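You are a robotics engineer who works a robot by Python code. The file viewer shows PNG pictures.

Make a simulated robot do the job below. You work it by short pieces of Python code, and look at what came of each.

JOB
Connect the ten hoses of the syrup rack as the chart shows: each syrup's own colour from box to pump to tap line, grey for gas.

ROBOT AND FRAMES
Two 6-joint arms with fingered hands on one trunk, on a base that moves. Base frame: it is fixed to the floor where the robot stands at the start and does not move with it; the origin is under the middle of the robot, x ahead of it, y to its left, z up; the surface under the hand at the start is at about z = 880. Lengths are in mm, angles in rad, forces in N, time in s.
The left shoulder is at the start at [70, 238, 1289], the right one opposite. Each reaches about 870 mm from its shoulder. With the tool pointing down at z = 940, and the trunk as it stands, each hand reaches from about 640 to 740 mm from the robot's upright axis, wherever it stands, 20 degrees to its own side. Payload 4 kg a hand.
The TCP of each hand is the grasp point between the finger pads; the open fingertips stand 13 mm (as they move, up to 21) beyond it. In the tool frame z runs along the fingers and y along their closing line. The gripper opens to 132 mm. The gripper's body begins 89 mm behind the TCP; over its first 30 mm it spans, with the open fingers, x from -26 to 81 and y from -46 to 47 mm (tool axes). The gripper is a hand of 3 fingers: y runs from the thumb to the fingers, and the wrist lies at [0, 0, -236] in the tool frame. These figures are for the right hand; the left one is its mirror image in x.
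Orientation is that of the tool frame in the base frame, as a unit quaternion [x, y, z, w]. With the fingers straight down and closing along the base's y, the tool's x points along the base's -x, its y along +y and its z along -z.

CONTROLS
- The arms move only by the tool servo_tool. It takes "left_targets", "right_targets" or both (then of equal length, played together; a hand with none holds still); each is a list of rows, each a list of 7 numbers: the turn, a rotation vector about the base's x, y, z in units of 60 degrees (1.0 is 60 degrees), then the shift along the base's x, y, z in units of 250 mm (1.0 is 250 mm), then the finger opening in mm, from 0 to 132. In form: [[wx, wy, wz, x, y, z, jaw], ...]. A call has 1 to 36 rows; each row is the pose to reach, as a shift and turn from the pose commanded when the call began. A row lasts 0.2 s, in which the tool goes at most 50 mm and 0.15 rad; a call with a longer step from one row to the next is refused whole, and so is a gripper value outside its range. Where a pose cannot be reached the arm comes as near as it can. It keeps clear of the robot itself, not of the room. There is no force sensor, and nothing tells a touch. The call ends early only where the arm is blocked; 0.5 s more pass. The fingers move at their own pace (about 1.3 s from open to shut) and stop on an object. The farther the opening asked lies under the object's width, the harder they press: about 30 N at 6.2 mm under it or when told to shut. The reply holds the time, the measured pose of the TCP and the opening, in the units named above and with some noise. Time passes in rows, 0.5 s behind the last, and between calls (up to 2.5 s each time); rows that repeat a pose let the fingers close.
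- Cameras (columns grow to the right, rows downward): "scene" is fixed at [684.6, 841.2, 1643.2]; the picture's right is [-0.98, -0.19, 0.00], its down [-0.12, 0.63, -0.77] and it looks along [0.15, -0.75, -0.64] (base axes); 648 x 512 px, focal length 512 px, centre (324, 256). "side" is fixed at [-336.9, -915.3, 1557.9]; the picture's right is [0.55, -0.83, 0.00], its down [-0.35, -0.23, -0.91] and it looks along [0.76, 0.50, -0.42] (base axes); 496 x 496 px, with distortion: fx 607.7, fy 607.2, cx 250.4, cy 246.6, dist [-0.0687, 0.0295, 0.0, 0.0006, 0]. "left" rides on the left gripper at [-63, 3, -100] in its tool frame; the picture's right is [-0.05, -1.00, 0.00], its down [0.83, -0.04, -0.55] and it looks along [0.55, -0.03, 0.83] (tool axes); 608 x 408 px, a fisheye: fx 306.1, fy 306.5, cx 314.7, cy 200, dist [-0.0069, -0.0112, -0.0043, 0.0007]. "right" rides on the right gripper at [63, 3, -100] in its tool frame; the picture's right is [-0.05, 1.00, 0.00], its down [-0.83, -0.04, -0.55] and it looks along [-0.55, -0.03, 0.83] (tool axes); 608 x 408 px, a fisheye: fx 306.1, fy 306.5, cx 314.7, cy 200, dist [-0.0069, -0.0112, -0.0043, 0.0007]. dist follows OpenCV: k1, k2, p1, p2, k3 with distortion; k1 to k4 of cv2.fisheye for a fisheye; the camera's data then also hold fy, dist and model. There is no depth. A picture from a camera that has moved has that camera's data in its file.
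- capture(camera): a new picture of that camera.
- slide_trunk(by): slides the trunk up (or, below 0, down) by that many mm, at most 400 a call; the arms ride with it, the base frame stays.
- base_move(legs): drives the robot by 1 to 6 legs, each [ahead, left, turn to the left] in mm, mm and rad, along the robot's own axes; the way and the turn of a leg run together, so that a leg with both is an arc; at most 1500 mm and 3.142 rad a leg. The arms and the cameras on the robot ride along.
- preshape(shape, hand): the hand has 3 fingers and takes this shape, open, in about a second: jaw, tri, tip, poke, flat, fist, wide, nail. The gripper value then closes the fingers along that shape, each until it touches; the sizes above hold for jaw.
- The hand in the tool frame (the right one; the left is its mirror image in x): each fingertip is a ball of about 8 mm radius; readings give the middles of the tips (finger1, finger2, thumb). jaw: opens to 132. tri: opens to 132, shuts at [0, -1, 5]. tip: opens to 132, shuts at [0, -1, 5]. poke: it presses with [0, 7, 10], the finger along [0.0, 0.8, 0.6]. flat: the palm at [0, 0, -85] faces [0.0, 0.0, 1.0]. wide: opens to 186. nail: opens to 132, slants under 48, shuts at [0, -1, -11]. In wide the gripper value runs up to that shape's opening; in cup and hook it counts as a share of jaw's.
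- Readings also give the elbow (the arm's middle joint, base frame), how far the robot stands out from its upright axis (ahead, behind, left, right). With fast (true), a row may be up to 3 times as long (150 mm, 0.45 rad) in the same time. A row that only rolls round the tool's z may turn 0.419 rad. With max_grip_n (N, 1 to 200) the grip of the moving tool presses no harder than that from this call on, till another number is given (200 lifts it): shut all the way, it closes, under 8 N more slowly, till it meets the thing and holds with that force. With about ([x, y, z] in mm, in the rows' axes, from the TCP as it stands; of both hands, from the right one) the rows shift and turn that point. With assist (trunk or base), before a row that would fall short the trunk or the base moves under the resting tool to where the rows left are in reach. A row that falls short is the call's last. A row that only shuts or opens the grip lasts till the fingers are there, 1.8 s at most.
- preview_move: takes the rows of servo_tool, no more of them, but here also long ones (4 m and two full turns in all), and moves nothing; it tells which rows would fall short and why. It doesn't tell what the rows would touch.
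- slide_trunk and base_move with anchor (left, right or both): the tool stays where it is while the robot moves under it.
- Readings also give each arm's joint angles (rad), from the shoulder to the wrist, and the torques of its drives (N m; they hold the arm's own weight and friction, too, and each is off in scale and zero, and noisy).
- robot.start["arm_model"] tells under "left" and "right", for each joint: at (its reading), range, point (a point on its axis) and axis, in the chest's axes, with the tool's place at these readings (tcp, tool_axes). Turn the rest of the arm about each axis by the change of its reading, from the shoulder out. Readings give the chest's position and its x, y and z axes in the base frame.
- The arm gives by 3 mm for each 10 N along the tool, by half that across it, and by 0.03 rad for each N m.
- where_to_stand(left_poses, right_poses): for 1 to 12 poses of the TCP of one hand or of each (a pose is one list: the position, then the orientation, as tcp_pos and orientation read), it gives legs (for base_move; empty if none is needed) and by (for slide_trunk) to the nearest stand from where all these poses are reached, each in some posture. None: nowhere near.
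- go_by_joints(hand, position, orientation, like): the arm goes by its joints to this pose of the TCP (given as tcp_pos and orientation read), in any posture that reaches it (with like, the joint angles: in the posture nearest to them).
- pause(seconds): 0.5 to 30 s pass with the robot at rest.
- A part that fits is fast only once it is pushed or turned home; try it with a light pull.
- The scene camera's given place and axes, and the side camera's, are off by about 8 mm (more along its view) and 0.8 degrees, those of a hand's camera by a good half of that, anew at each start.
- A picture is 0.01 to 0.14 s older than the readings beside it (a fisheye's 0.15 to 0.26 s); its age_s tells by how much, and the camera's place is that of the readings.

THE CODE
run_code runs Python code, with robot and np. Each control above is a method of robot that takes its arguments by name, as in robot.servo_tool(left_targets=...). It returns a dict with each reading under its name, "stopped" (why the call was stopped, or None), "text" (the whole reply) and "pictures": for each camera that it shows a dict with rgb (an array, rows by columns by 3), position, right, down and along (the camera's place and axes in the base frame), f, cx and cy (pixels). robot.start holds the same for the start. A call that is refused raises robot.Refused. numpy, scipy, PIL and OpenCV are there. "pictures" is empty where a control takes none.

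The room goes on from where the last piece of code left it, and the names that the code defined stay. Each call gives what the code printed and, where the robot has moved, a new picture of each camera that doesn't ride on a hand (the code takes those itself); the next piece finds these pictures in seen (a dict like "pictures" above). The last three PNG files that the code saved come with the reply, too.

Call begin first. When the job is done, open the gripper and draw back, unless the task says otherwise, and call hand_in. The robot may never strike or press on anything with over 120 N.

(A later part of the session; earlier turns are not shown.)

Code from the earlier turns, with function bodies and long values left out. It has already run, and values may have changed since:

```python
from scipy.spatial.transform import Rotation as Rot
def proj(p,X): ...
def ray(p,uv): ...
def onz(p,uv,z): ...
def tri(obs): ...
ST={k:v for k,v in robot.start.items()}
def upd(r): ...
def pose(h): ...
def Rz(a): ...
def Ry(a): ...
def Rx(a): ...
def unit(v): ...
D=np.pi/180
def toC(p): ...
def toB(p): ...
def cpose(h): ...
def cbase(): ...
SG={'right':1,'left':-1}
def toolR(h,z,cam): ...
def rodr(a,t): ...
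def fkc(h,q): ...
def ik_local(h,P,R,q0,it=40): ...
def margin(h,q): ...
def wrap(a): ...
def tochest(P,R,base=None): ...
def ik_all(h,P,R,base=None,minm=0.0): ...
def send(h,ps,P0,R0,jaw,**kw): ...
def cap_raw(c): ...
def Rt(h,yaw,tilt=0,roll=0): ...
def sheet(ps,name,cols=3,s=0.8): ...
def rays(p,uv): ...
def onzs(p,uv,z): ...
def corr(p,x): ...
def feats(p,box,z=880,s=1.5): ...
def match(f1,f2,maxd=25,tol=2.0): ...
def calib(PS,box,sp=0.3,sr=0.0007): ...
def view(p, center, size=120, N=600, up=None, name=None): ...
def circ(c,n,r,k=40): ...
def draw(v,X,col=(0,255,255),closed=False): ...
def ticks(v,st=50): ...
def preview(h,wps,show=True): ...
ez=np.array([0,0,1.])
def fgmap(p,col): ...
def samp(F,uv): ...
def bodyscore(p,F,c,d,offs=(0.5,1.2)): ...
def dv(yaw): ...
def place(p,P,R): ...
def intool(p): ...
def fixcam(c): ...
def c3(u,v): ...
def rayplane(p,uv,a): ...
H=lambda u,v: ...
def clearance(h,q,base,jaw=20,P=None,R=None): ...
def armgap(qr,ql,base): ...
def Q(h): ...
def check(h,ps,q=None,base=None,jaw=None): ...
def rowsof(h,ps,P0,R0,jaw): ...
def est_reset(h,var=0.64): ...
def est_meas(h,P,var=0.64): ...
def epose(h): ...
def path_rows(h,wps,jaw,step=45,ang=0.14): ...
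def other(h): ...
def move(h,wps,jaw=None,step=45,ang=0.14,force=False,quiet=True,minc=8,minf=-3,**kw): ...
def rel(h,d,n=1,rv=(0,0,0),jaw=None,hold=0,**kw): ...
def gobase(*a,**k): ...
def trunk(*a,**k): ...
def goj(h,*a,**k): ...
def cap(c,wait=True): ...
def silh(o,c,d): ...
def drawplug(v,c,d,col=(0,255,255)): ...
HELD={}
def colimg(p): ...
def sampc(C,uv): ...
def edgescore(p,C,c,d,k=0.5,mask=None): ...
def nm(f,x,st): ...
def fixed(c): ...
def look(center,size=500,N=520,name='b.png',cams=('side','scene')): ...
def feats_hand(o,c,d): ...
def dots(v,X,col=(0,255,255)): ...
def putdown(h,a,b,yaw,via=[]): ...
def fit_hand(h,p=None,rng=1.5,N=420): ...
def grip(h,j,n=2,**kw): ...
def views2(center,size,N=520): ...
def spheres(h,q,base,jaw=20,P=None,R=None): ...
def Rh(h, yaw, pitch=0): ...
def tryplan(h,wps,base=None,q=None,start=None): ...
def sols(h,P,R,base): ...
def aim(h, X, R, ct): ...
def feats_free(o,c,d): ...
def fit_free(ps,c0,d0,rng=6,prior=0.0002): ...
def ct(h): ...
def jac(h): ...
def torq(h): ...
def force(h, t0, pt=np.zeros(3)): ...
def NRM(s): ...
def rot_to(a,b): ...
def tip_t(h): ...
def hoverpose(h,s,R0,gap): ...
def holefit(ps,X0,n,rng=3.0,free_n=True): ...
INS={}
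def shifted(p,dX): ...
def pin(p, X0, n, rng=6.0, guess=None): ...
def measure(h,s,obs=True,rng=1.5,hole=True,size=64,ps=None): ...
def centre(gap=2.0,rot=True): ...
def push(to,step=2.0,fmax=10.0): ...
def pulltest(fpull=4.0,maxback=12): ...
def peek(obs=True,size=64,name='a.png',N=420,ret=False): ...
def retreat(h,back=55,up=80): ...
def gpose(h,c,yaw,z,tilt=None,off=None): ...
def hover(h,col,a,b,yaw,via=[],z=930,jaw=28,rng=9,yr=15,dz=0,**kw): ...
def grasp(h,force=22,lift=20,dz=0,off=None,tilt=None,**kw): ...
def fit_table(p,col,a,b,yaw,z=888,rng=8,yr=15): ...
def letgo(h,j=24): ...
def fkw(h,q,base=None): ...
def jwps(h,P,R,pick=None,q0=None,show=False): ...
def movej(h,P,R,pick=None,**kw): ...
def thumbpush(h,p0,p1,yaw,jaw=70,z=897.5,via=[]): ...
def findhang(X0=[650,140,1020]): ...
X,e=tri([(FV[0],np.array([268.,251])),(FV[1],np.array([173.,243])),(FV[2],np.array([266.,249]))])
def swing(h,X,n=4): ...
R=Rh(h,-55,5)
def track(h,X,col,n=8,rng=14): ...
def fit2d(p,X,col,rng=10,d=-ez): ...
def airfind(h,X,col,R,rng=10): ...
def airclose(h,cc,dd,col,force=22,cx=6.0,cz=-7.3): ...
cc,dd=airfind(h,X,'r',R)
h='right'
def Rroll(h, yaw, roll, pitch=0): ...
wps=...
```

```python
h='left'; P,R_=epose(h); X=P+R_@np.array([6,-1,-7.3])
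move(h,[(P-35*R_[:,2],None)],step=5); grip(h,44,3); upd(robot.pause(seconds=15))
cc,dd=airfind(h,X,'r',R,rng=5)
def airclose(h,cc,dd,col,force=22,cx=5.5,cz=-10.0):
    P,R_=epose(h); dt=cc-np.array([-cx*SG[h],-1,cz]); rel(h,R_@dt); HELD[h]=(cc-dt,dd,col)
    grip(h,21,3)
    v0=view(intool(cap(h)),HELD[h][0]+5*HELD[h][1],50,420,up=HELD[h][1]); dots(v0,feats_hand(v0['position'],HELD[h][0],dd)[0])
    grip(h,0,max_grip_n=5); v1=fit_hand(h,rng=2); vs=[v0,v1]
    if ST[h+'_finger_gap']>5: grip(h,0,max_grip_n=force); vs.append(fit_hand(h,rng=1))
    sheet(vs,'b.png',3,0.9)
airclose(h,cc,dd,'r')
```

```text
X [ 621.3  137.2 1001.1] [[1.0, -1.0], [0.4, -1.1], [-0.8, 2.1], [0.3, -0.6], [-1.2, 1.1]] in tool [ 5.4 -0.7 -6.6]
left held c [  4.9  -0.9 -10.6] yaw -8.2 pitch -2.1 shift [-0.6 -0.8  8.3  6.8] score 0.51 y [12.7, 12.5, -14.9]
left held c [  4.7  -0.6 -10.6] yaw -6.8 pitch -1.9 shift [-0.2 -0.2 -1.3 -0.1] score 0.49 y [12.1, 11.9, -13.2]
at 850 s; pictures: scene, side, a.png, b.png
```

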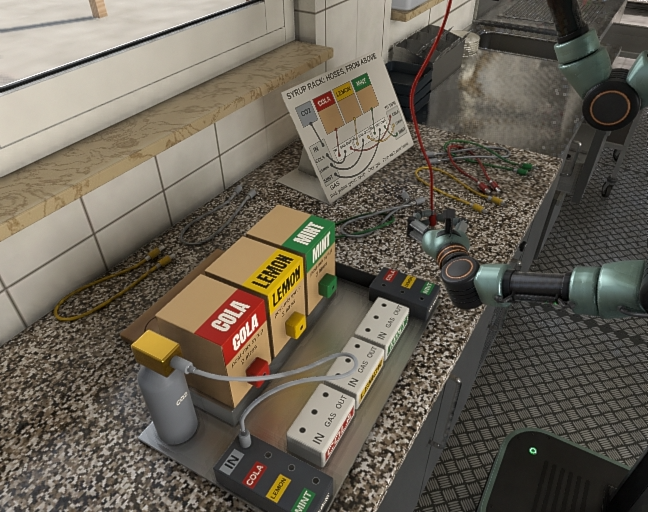

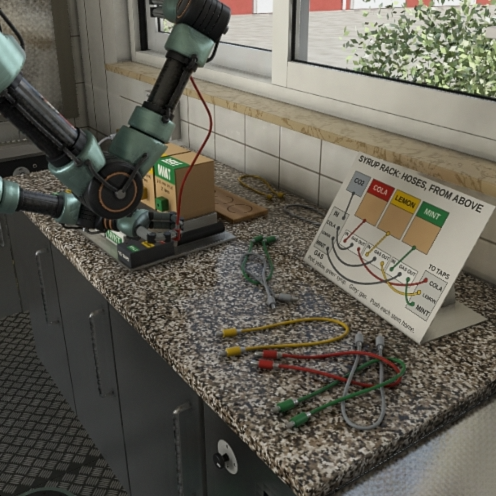

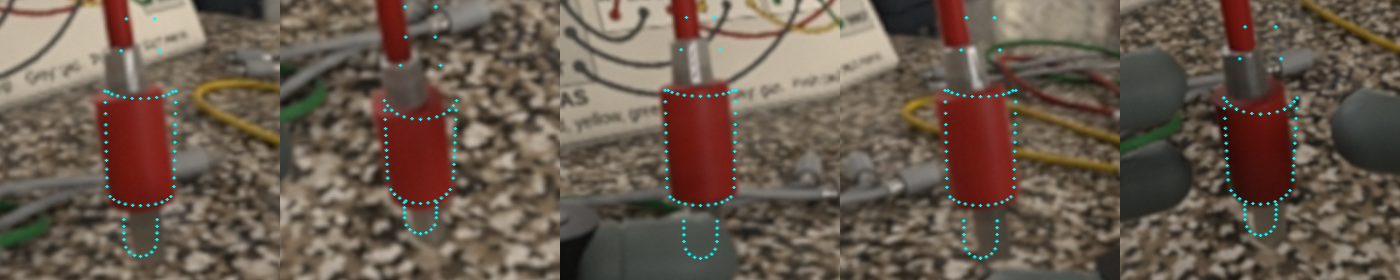

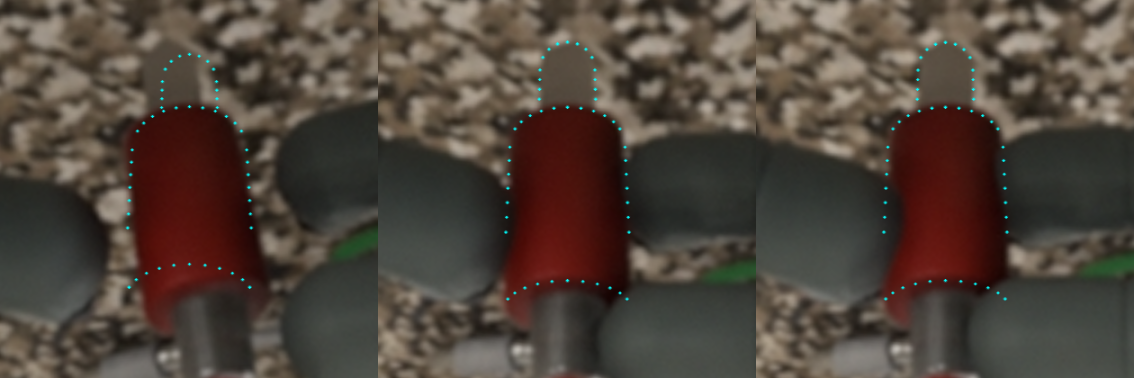

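```python
move('left',[([580,230,1100],Rh('left',-50,5))],step=20)
move('right',[([640,60,1400],Rroll('right',55,150)),([630,0,1280],Rroll('right',40,90,10)),([610,10,1170],Rroll('right',38,40,10)),([590,30,1120],Rh('right',35,5))],step=25,ang=0.1,quiet=False)
print(armgap(Q('right'),Q('left'),cbase()))
v1=fit_hand('right'); v2=fit_hand('left'); sheet([v1,v2],'a.png',2,0.8); V=views2([600,130,1080],500); sheet(V,'b.png',2,1)
```

```text
right at [ 588.3   29.3 1120. ] err [-1.7 -0.7 -0. ] 0.004 gap 6.1 q [-0.4, 0.08, 0.0, 1.93, 1.55, -0.58, 0.06] [(207.3, 'counter', 'hand'), (201.0, 'counter', 'finger')]
149.76022650594655
right held c [-5.  -2.  -8.2] yaw -1.9 pitch -5.7 shift [-1.2 -0.1  0.2  1.1] score 0.46 y [9.8, 10.8, -14.1]
left held c [  4.6  -1.  -10.8] yaw -4.7 pitch -4.1 shift [ 0.   0.6 -2.1  2.1] score 0.48 y [12.1, 11.9, -13.2]
at 862 s; pictures: scene, side, a.png, b.png
```

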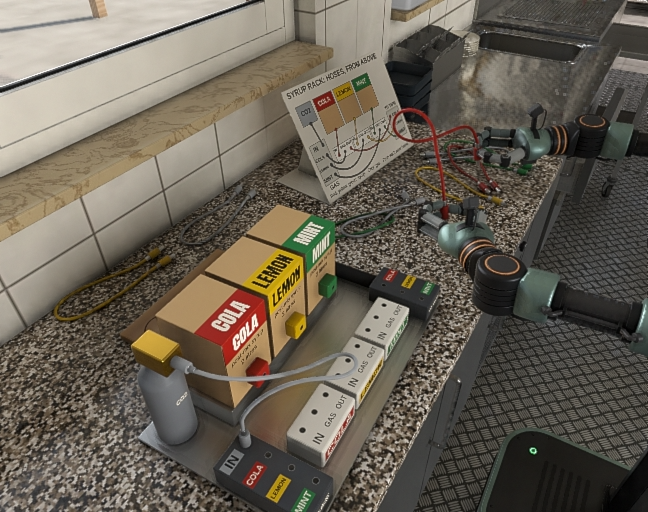

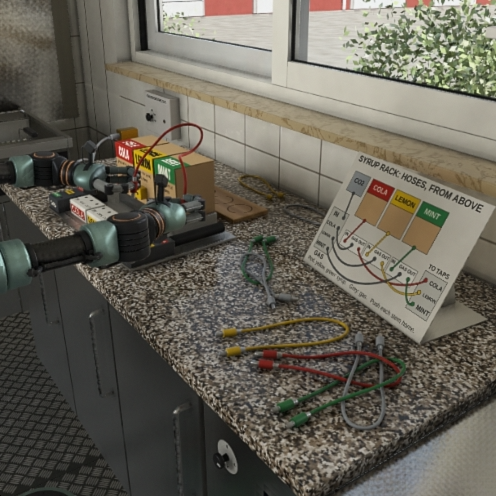

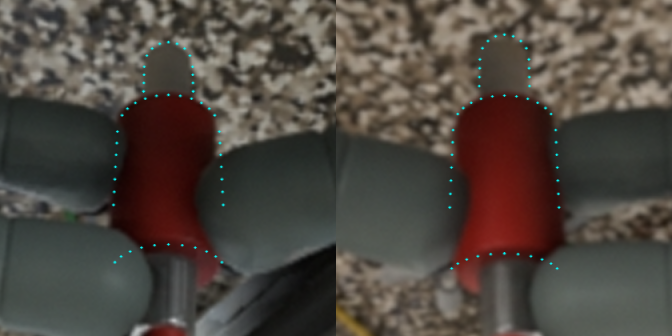

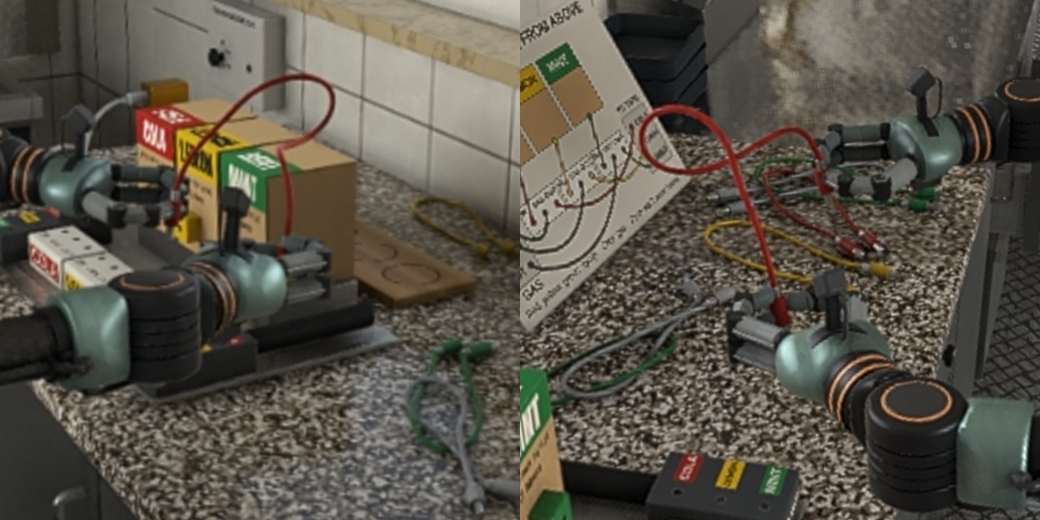

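```python
import inspect
names=[n for n,v in globals().items() if callable(v) and getattr(v,'__module__',None) in (None,'__main__',globals().get('__name__')) and not n.startswith('_')]
print(names)
print(cbase(), cpose('right')[0], cpose('left')[0], HELD)
```

```text
['save', 'camR', 'proj', 'ray', 'onz', 'tri', 'ortho', 'upd', 'fk_chest', 'pose', 'Rz', 'Ry', 'Rx', 'unit', 'toC', 'toB', 'cpose', 'cbase', 'toolR', 'rodr', 'fkc', 'ik_local', 'margin', 'wrap', 'tochest', 'ik_all', 'path_rows', 'send', 'check', 'move', 'goj', 'gobase', 'cap_raw', 'Rt', 'sheet', 'rays', 'onzs', 'corr', 'feats', 'match', 'calib', 'cap', 'view', 'circ', 'draw', 'ticks', 'preview', 'drawplug', 'silh', 'fgmap', 'samp', 'bodyscore', 'fit_table', 'grip', 'dv', 'place', 'intool', 'fixcam', 'c3', 'rayplane', 'H', 'spheres', 'clearance', 'armgap', 'Q', 'rowsof', 'trunk', 'est_reset', 'est_meas', 'epose', 'other', 'rel', 'gpose', 'hover', 'colimg', 'sampc', 'edgescore', 'nm', 'fit_hand', 'grasp', 'fixed', 'look', 'pin', 'feats_hand', 'dots', 'putdown', 'views2', 'Rh', 'tryplan', 'sols', 'aim', 'feats_free', 'fit_free', 'ct', 'airfind', 'airclose', 'jac', 'torq', 'force', 'NRM', 'rot_to', 'tip_t', 'hoverpose', 'holefit', 'measure', 'shifted', 'centre', 'push', 'peek', 'pulltest', 'retreat', 'letgo', 'fkw', 'jwps', 'movej', 'thumbpush', 'findhang', 'swing', 'track', 'fit2d', 'Rroll']
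save (p, name, scale=1, box=None)
camR (p)
proj (p, X)
ray (p, uv)
onz (p, uv, z)
tri (obs)
ortho (p, x0, x1, y0, y1, z, s=1.0, name=None, grid=50)
upd (r)
fk_chest (h, q, allpts=False)
pose (h)
Rz (a)
Ry (a)
Rx (a)
unit (v)
toC (p)
toB (p)
cpose (h)
cbase ()
toolR (h, z, cam)
rodr (a, t)
fkc (h, q)
ik_local (h, P, R, q0, it=40)
margin (h, q)
wrap (a)
tochest (P, R, base=None)
ik_all (h, P, R, base=None, minm=0.0)
path_rows (h, wps, jaw, step=45, ang=0.14)
send (h, ps, P0, R0, jaw, **kw)
check (h, ps, q=None, base=None, jaw=None)
goj (h, *a, **k)
gobase (*a, **k)
cap_raw (c)
Rt (h, yaw, tilt=0, roll=0)
sheet (ps, name, cols=3, s=0.8)
rays (p, uv)
onzs (p, uv, z)
corr (p, x)
feats (p, box, z=880, s=1.5)
match (f1, f2, maxd=25, tol=2.0)
calib (PS, box, sp=0.3, sr=0.0007)
cap (c, wait=True)
view (p, center, size=120, N=600, up=None, name=None)
circ (c, n, r, k=40)
draw (v, X, col=(0, 255, 255), closed=False)
ticks (v, st=50)
preview (h, wps, show=True)
drawplug (v, c, d, col=(0, 255, 255))
silh (o, c, d)
fgmap (p, col)
samp (F, uv)
bodyscore (p, F, c, d, offs=(0.5, 1.2))
fit_table (p, col, a, b, yaw, z=888, rng=8, yr=15)
grip (h, j, n=2, **kw)
dv (yaw)
place (p, P, R)
intool (p)
fixcam (c)
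c3 (u, v)
rayplane (p, uv, a)
H (u, v)
spheres (h, q, base, jaw=20, P=None, R=None)
clearance (h, q, base, jaw=20, P=None, R=None)
armgap (qr, ql, base)
Q (h)
rowsof (h, ps, P0, R0, jaw)
trunk (*a, **k)
est_reset (h, var=0.64)
est_meas (h, P, var=0.64)
epose (h)
other (h)
rel (h, d, n=1, rv=(0, 0, 0), jaw=None, hold=0, **kw)
gpose (h, c, yaw, z, tilt=None, off=None)
hover (h, col, a, b, yaw, via=[], z=930, jaw=28, rng=9, yr=15, dz=0, **kw)
colimg (p)
sampc (C, uv)
edgescore (p, C, c, d, k=0.5, mask=None)
nm (f, x, st)
fit_hand (h, p=None, rng=1.5, N=420)
grasp (h, force=22, lift=20, dz=0, off=None, tilt=None, **kw)
fixed (c)
look (center, size=500, N=520, name='b.png', cams=('side', 'scene'))
pin (p, X0, n, rng=6.0, guess=None)
feats_hand (o, c, d)
dots (v, X, col=(0, 255, 255))
putdown (h, a, b, yaw, via=[])
views2 (center, size, N=520)
Rh (h, yaw, pitch=0)
tryplan (h, wps, base=None, q=None, start=None)
sols (h, P, R, base)
aim (h, X, R, ct)
feats_free (o, c, d)
fit_free (ps, c0, d0, rng=6, prior=0.0002)
ct (h)
airfind (h, X, col, R, rng=10)
airclose (h, cc, dd, col, force=22, cx=5.5, cz=-10.0)
jac (h)
torq (h)
force (h, t0, pt=array([0., 0., 0.]))
NRM (s)
rot_to (a, b)
tip_t (h)
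hoverpose (h, s, R0, gap)
holefit (ps, X0, n, rng=3.0, free_n=True)
measure (h, s, obs=True, rng=1.5, hole=True, size=64, ps=None)
shifted (p, dX)
centre (gap=2.0, rot=True)
push (to, step=2.0, fmax=10.0)
peek (obs=True, size=64, name='a.png', N=420, ret=False)
pulltest (fpull=4.0, maxback=12)
retreat (h, back=55, up=80)
letgo (h, j=24)
fkw (h, q, base=None)
jwps (h, P, R, pick=None, q0=None, show=False)
movej (h, P, R, pick=None, **kw)
thumbpush (h, p0, p1, yaw, jaw=70, z=897.5, via=[])
findhang (X0=[650, 140, 1020])
swing (h, X, n=4)
track (h, X, col, n=8, rng=14)
fit2d (p, X, col, rng=10, d=array([-0., -0., -1.]))
Rroll (h, yaw, roll, pitch=0)
[ 109.   152.4    0.  1491.1] [ 588.4   29.  1119.9] [ 581.1  229.4 1101.4] {'left': (array([  4.6,  -1. , -10.8]), array([ 1. , -0.1, -0.1]), 'r'), 'right': (array([-5. , -2. , -8.2]), array([-1. , -0. , -0.1]), 'r')}
at 862 s; pictures: none, as the robot has not moved
```

```python
sheet(views2((620,500,960),600,640),'a.png',2,1)
sheet([fixed('scene')],'b.png',1,1.6)
```

```text
at 862 s; pictures: a.png, b.png
```

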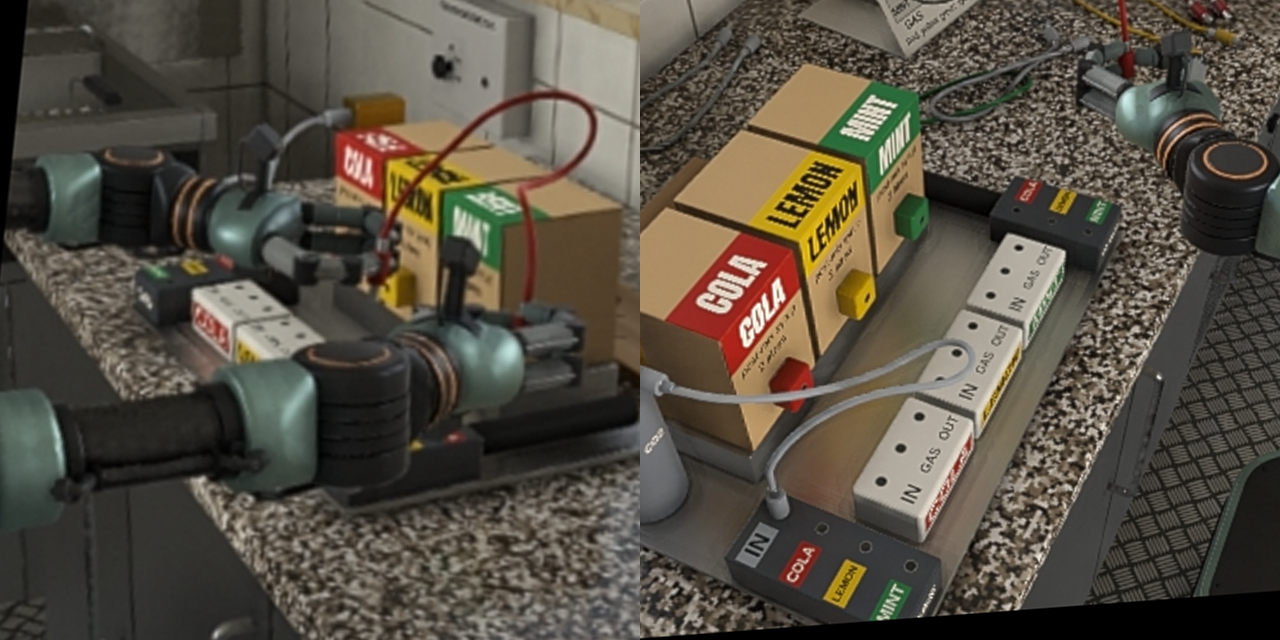

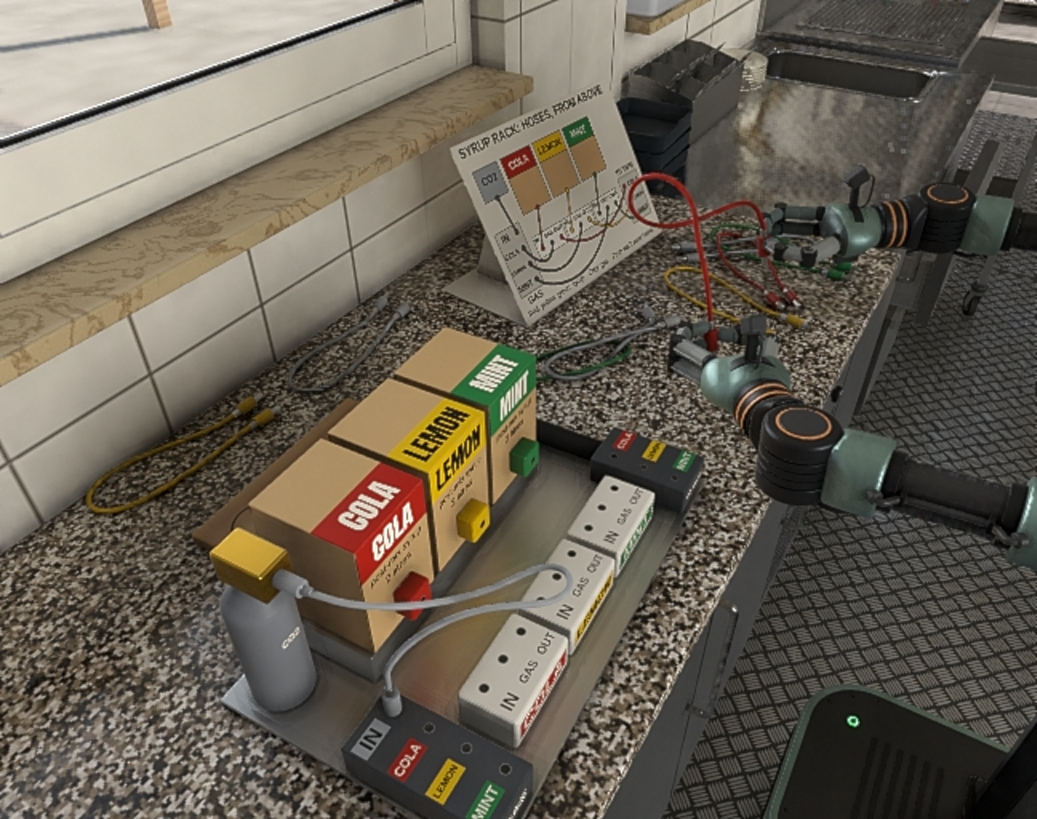

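```python
move('left',[((590,200,1160),Rh('left',-50,5))])
gobase(55,560,0)
print(cbase(),cpose('right')[0],cpose('left')[0])
vs=[ticks(v) for v in views2((620,600,1020),500,560)]
sheet(vs,'a.png',2,1); V0=vs
sheet([cap('left'),cap('right')],'b.png',2,1)
```

```text
base [ 53.3 556.8] -0.006 1490
[  53.3  557.1   -0.  1490.5] [ 534.7  432.2 1120.8] [ 539.   599.8 1159.6]
at 867 s; pictures: scene, side, a.png, b.png
```

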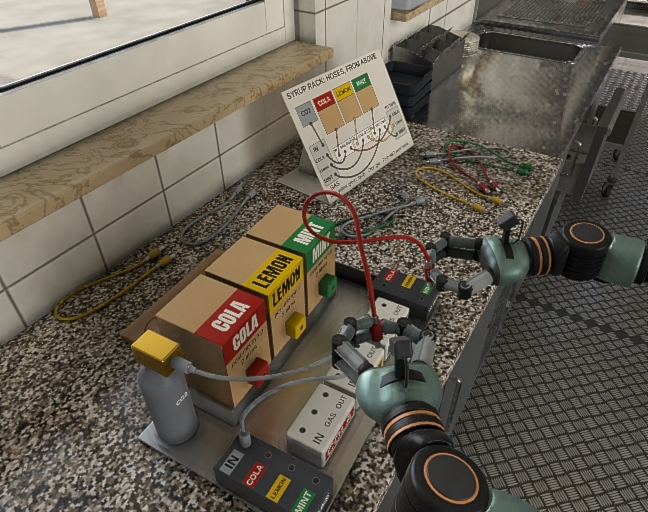

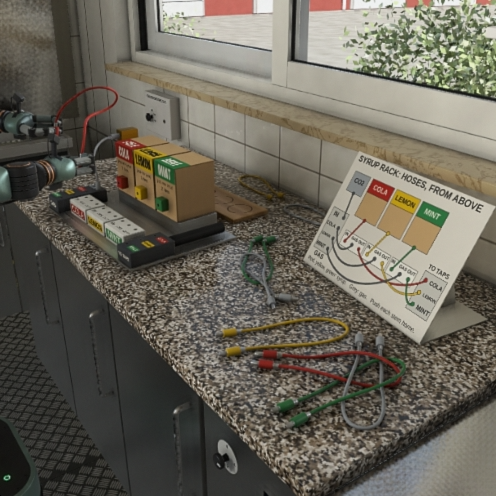

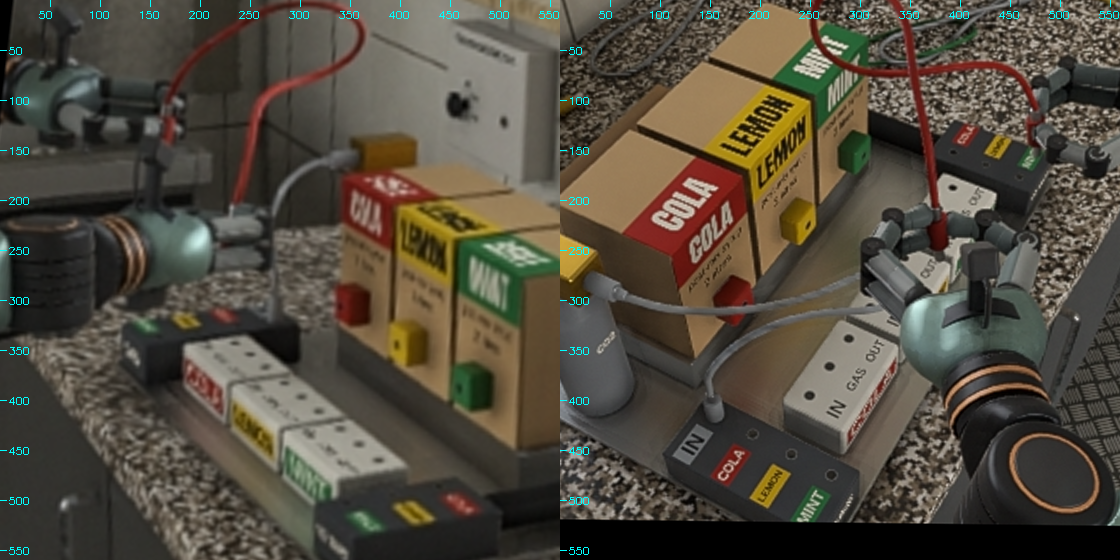

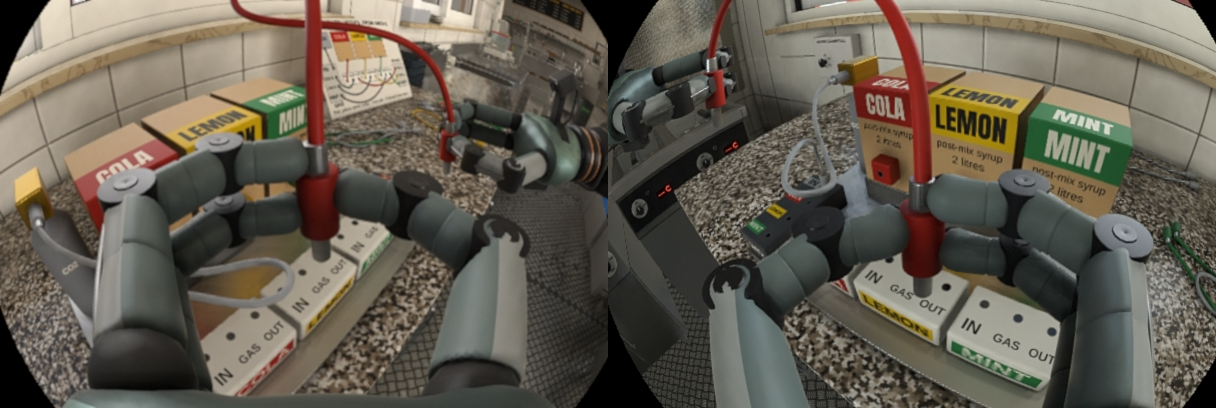

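```python
pl=cap('left'); pr=cap('right')
for uv in [(200,193),(185,185),(215,190)]:
    print(tri([(pl,(291,283)),(pr,uv)]))
P,R=hoverpose('right','cI',Rh('right',33,5),12); print(P,R[:,2])
sols('right',P,R,(55,795,0,1491))
print(np.round(Q('right'),2),np.round(Q('left'),2))
```

```text
(array([ 570.8,  583.1, 1042.1]), [array([-2.5, -3.6]), array([-2.2,  3. ])])
(array([ 563.8,  589.7, 1054. ]), [array([-1.7, -2.4]), array([-1.4,  1.9])])
(array([ 578.8,  578.3, 1036.9]), [array([-5.8, -9.2]), array([-5.6,  7.5])])
[625.2 661.9 981.4] [0.8 0.5 0.1]
right [0.14, 0.04, 0.0, 0.75, 2.42, -0.96, -1.02] 0.44 [(25.3, 'counter', 'fore'), (19.3, 'pumps', 'finger')]
right [0.14, 0.04, 0.0, 0.75, -0.72, 0.96, 2.12] 0.44 [(25.3, 'counter', 'fore'), (19.3, 'pumps', 'finger')]
[-0.4  0.1  0.   1.9  1.6 -0.6  0.1] [-0.3 -0.1  0.   2.   1.3 -0.9  0.2]
at 868 s; pictures: scene, side
```

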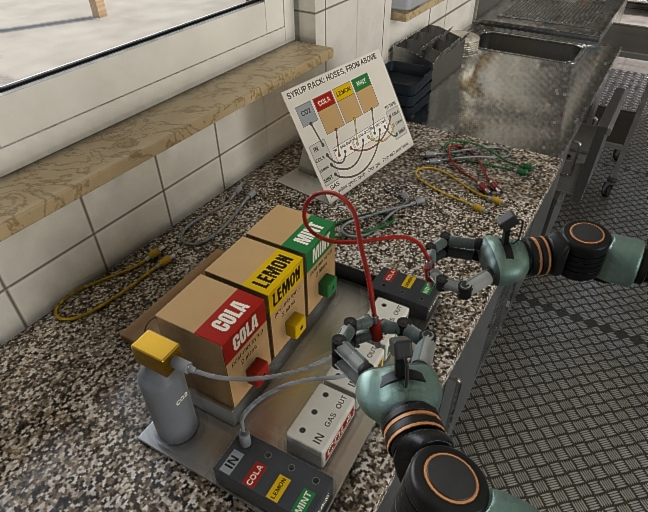

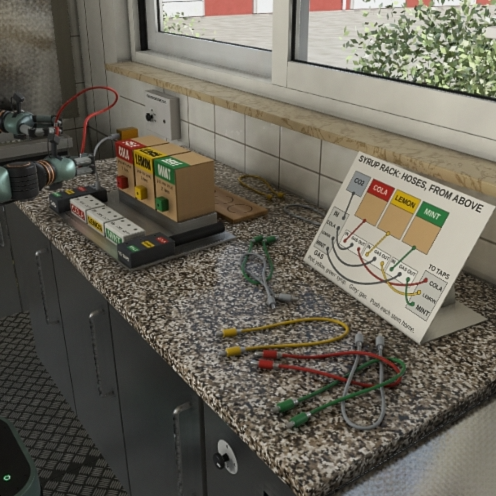

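```python
P,R=hoverpose('right','cI',Rh('right',33,5),12)
sols('right',P,R,(55,745,0,1491))
move('right',[((610,430,1060),Rh('right',33,0)),((640,450,1005),R)],step=25,ang=0.1)
move('left',[((560,590,1150),Rh('left',-55,5))],step=25,ang=0.1)
gobase(55,660,0)
print(cbase(),cpose('right')[0],cpose('left')[0])
vs=[ticks(v) for v in views2((620,620,1020),500,560)]
sheet(vs,'a.png',2,1)
sheet([cap('left'),cap('right')],'b.png',2,1)
```

```text
right [0.14, -0.05, 0.0, 0.75, 2.4, -0.92, -1.08] 0.36 [(25.3, 'counter', 'fore'), (19.3, 'pumps', 'finger')]
right [0.14, -0.05, 0.0, 0.75, -0.75, 0.92, 2.06] 0.36 [(25.3, 'counter', 'fore'), (19.3, 'pumps', 'finger')]
base [ 57.7 661.2] 0.002 1491
[  57.8  660.9    0.  1489.4] [ 642.9  558.3 1006.2] [ 560.9  695.7 1152.2]
at 876 s; pictures: scene, side, a.png, b.png
```

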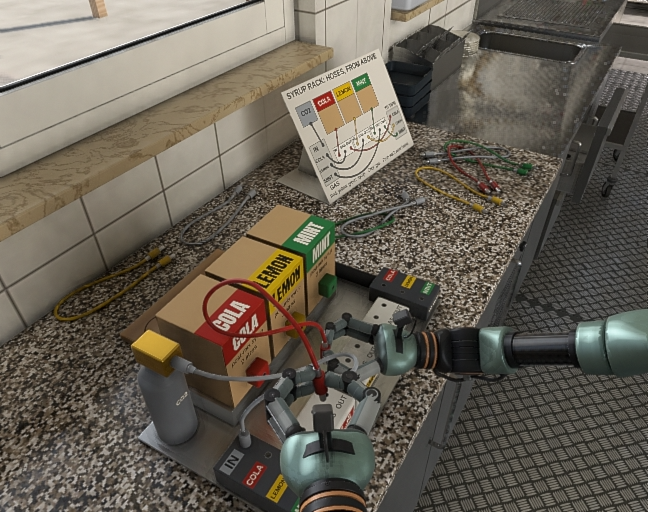

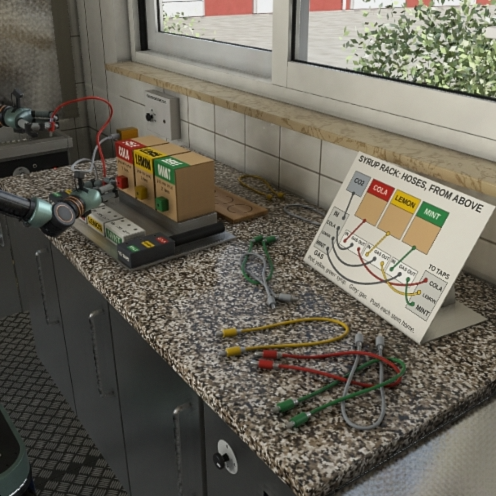

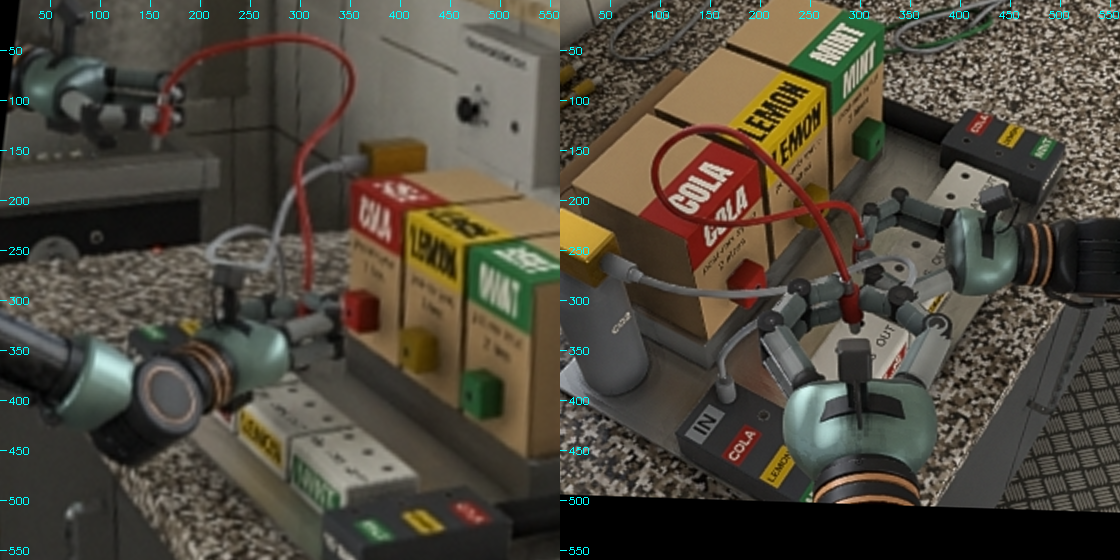

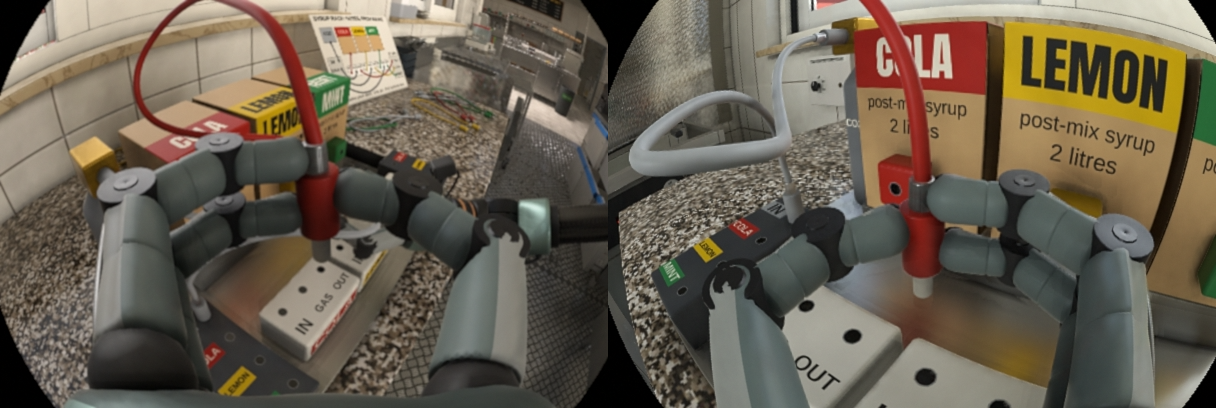

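```python
P,R=hoverpose('right','cI',Rh('right',33,5),12)
move('right',[((635,550,988),R)],step=15,ang=0.1)
gobase(55,745,0)
move('right',[(P,R)],step=10)
print(cbase(),cpose('right')[0],cpose('left')[0])
vs=[ticks(v) for v in views2((620,660,1020),400,560)]
sheet(vs,'a.png',2,1)
sheet([cap('left'),cap('right')],'b.png',2,1)
```

```text
base [ 52.3 745.5] 0.003 1491
[  52.4  745.3    0.  1490.1] [624.9 660.5 983.6] [ 557.8  780.7 1153.7]
at 882 s; pictures: scene, side, a.png, b.png
```

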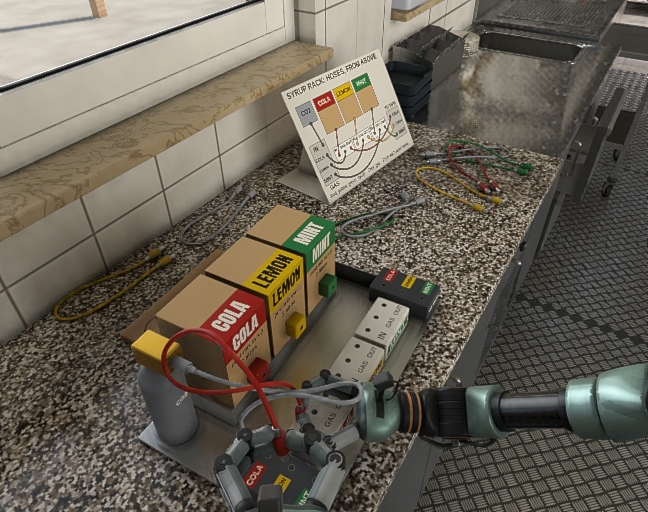

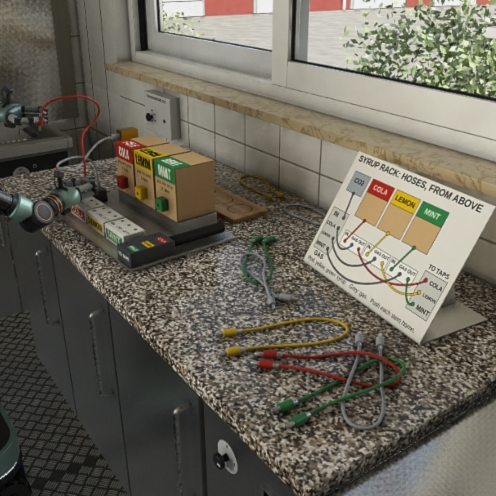

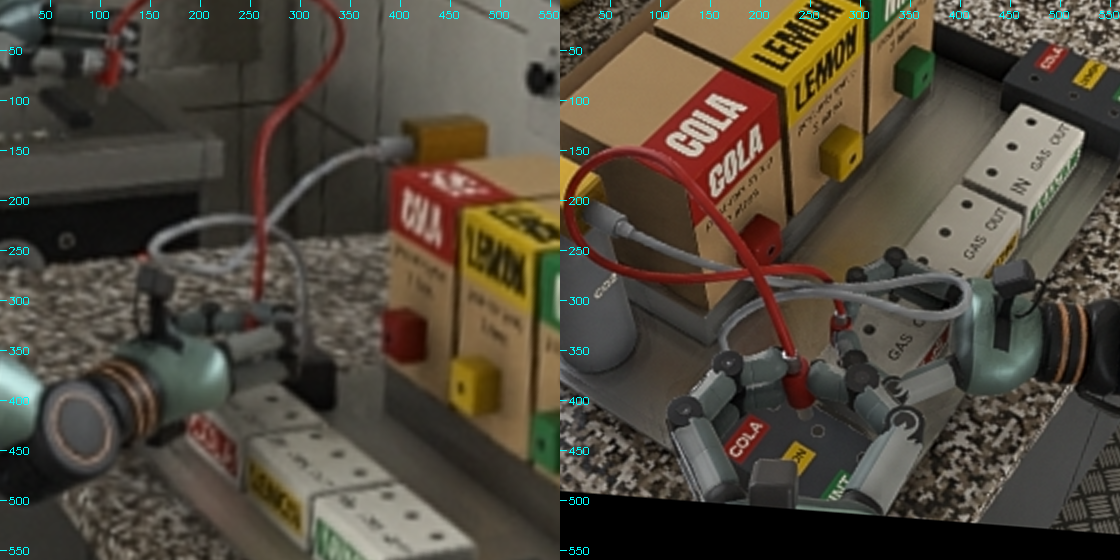

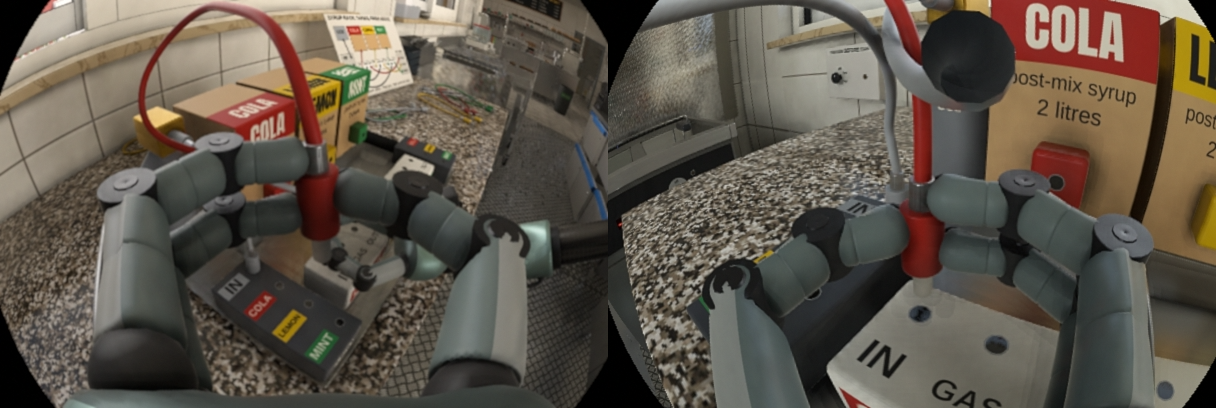

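```python
v=fit_hand('right'); sheet([v],'b.png',1,1)
measure('right','cI',obs=False)
```

```text
right held c [-5.4 -2.2 -8.1] yaw -1.0 pitch -4.6 shift [ 0.4 -0.2  0.9 -1.1] score 0.44 y [9.8, 10.8, -14.1]
pins [([-0.1, -0.7, -0.4], np.float64(0.93))]
tip-hole [ 0.5 -1.7 12.5] axis err deg [ 1.3 -0.2  0. ] c_t [-5.4 -2.2 -8.1] d_t [-99.7  -1.7  -8. ]
at 883 s; pictures: scene, side, b.png, a.png
```

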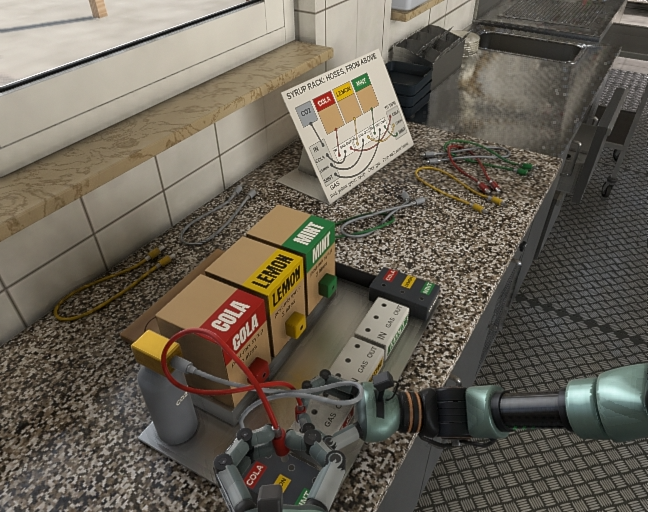

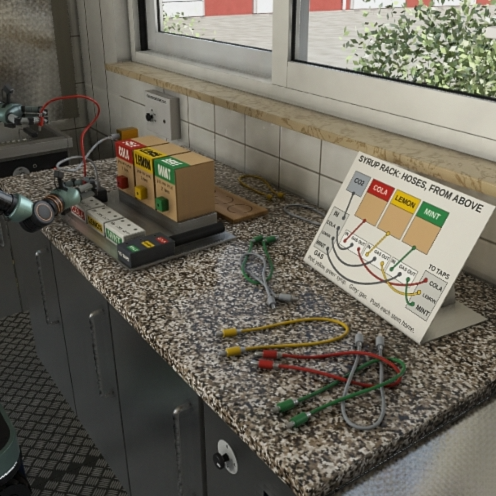

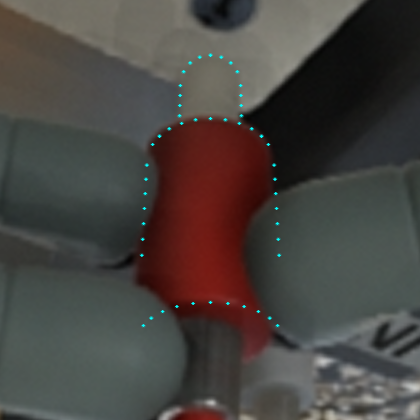

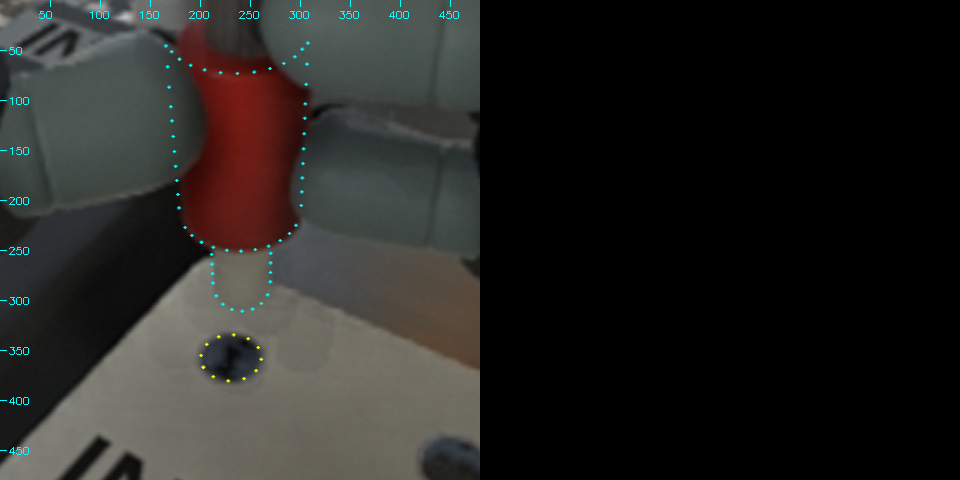

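```python
centre(3)
push(9,1.5,8)
peek(obs=False)
print(cpose('right')[0],cpose('right')[1][:,2],clearance('right',Q('right'),cbase(),0,*epose('right')))
print([toC(np.array(t)) for t in ST['right_fingertips']])
```

```text
-1.5/-2.4 F-0.7 lat[-1, -1, 0] | 0.0/0.8 F1.5 lat[1, 1, 0] | 1.5/2.7 F1.1 lat[1, 2, 0] | 3.0/4.2 F1.7 lat[2, 0, 0] | 4.5/4.3 F4.7 lat[3, 1, 0] | 6.0/4.6 F6.2 lat[4, 2, 0] | 7.5/5.6 F7.9 lat[3, 1, 0] | 9.0/7.7 F6.8 lat[4, 1, 0]
[624.3 663.  962.7] [0.8 0.5 0.1] [(14.1, 'counter', 'fore'), (-1.0, 'pumps', 'finger')]
[array([  8.3,  13.5, -11.6]), array([-14.8,   6. , -10.9]), array([  4.8, -13.2, -12.8])]
at 889 s; pictures: scene, side, a.png
```

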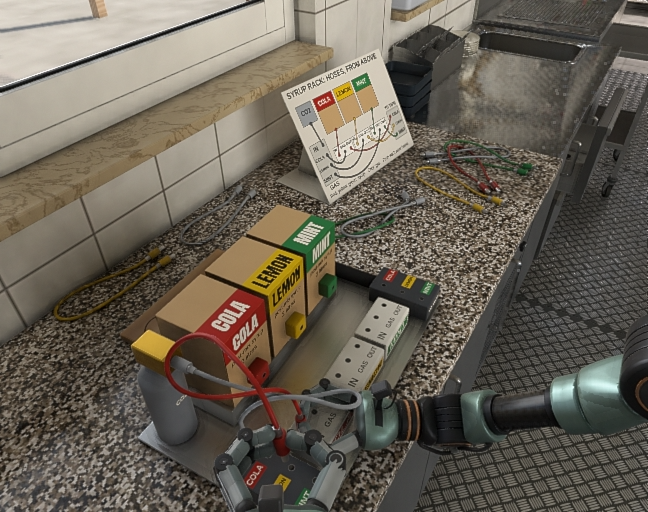

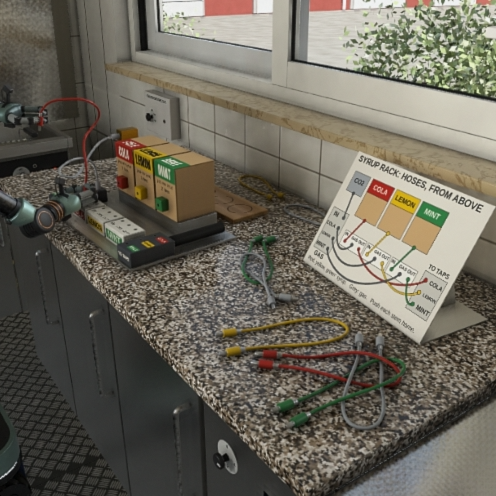

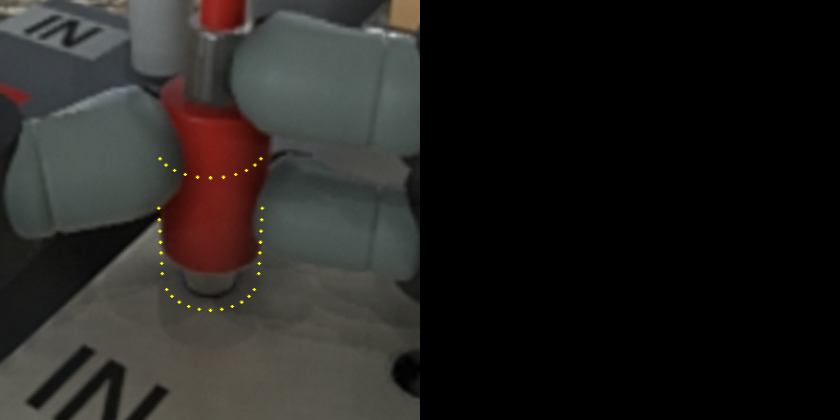

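```python
rel('right',[-0.7,-0.2,0])
push(13.5,1.5,10)
peek(obs=False)
L=spheres('right',Q('right'),cbase(),0,*epose('right'))
print([(np.round(l[0]).tolist(),l[1]) for l in L if l[2]=='finger'])
```

```text
10.5/7.6 F8.1 lat[4, 1, 0] | 12.0/7.6 F9.3 lat[4, 1, 0] | 13.5/7.8 F14.2 lat[6, 2, 0]
[([518.0, 618.0, 946.0], 27), ([541.0, 583.0, 947.0], 27), ([621.0, 645.0, 968.0], 8.7), ([631.0, 625.0, 968.0], 9.5), ([623.0, 611.0, 967.0], 10), ([616.0, 597.0, 966.0], 11), ([586.0, 592.0, 963.0], 11), ([623.0, 645.0, 944.0], 8.7), ([633.0, 626.0, 944.0], 9.5), ([626.0, 611.0, 943.0], 10), ([618.0, 598.0, 942.0], 11), ([588.0, 593.0, 939.0], 11), ([608.0, 667.0, 955.0], 8.7), ([594.0, 684.0, 954.0], 9.5), ([578.0, 683.0, 953.0], 10), ([563.0, 682.0, 952.0], 11), ([546.0, 656.0, 949.0], 11), ([527.0, 613.0, 906.0], 9), ([511.0, 602.0, 905.0], 9), ([540.0, 592.0, 907.0], 9), ([524.0, 582.0, 905.0], 9)]
at 891 s; pictures: scene, side, a.png
```

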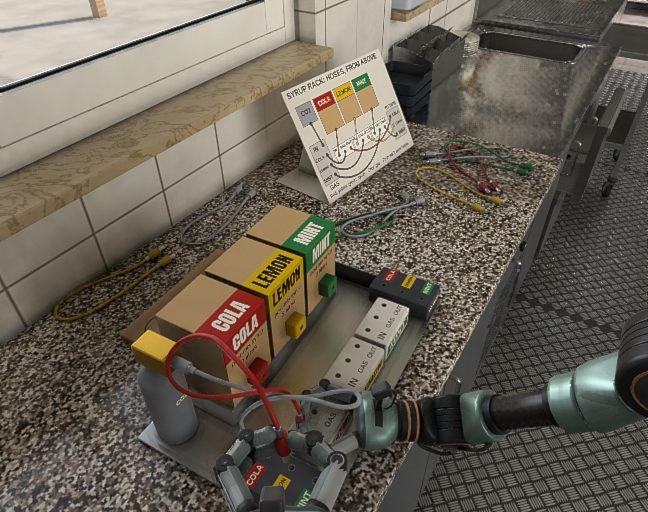

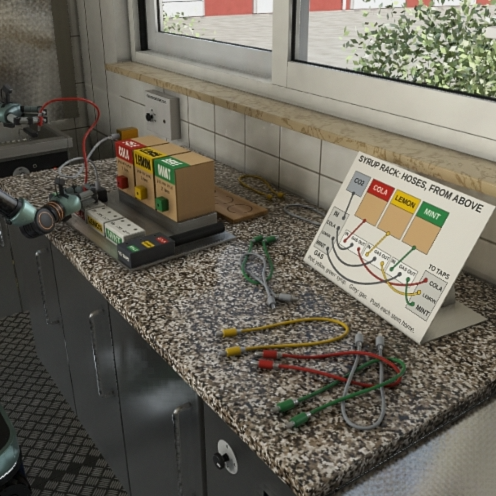

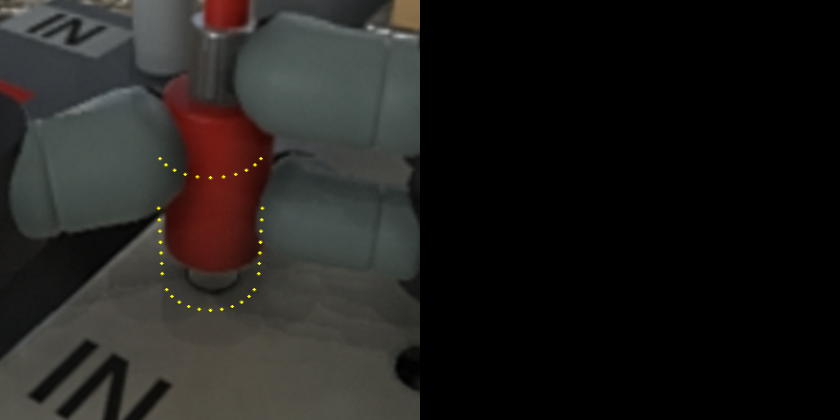

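```python
h='right'
rel(h,[0,0,5],2); INS['depth']-=5
def pivot(h,deg,pt=None,n=3):
    P,R=epose(h); pt=tip_t(h)-6*HELD[h][1] if pt is None else pt; X=P+R@pt
    ax=unit(np.cross(ez,R[:,2])); dR=Rot.from_rotvec(ax*deg*D).as_matrix()   # positive: fingers dip
    Pn=X-dR@R@pt; m0=Pn-P; rel(h,m0,n,rv=ax*deg*D); return m0
F0=force(h,INS['t0'],tip_t(h)); m=pivot(h,5); INS['m0']=INS['m0']+m
upd(robot.pause(seconds=0.5)); print(F0,force(h,INS['t0'],tip_t(h)),m,cpose(h)[1][:,2])
push(13,1.5,8)
peek(obs=False)
```

```text
[ 2.8 -0.4 -3.3] [ 4.8  0.7 -3.3] [ 2.2  1.4 -0.8] [0.8 0.5 0. ]
10.0/8.4 F6.2 lat[6, 1, 0] | 11.5/8.5 F9.0 lat[7, 1, 0]
at 894 s; pictures: scene, side, a.png
```

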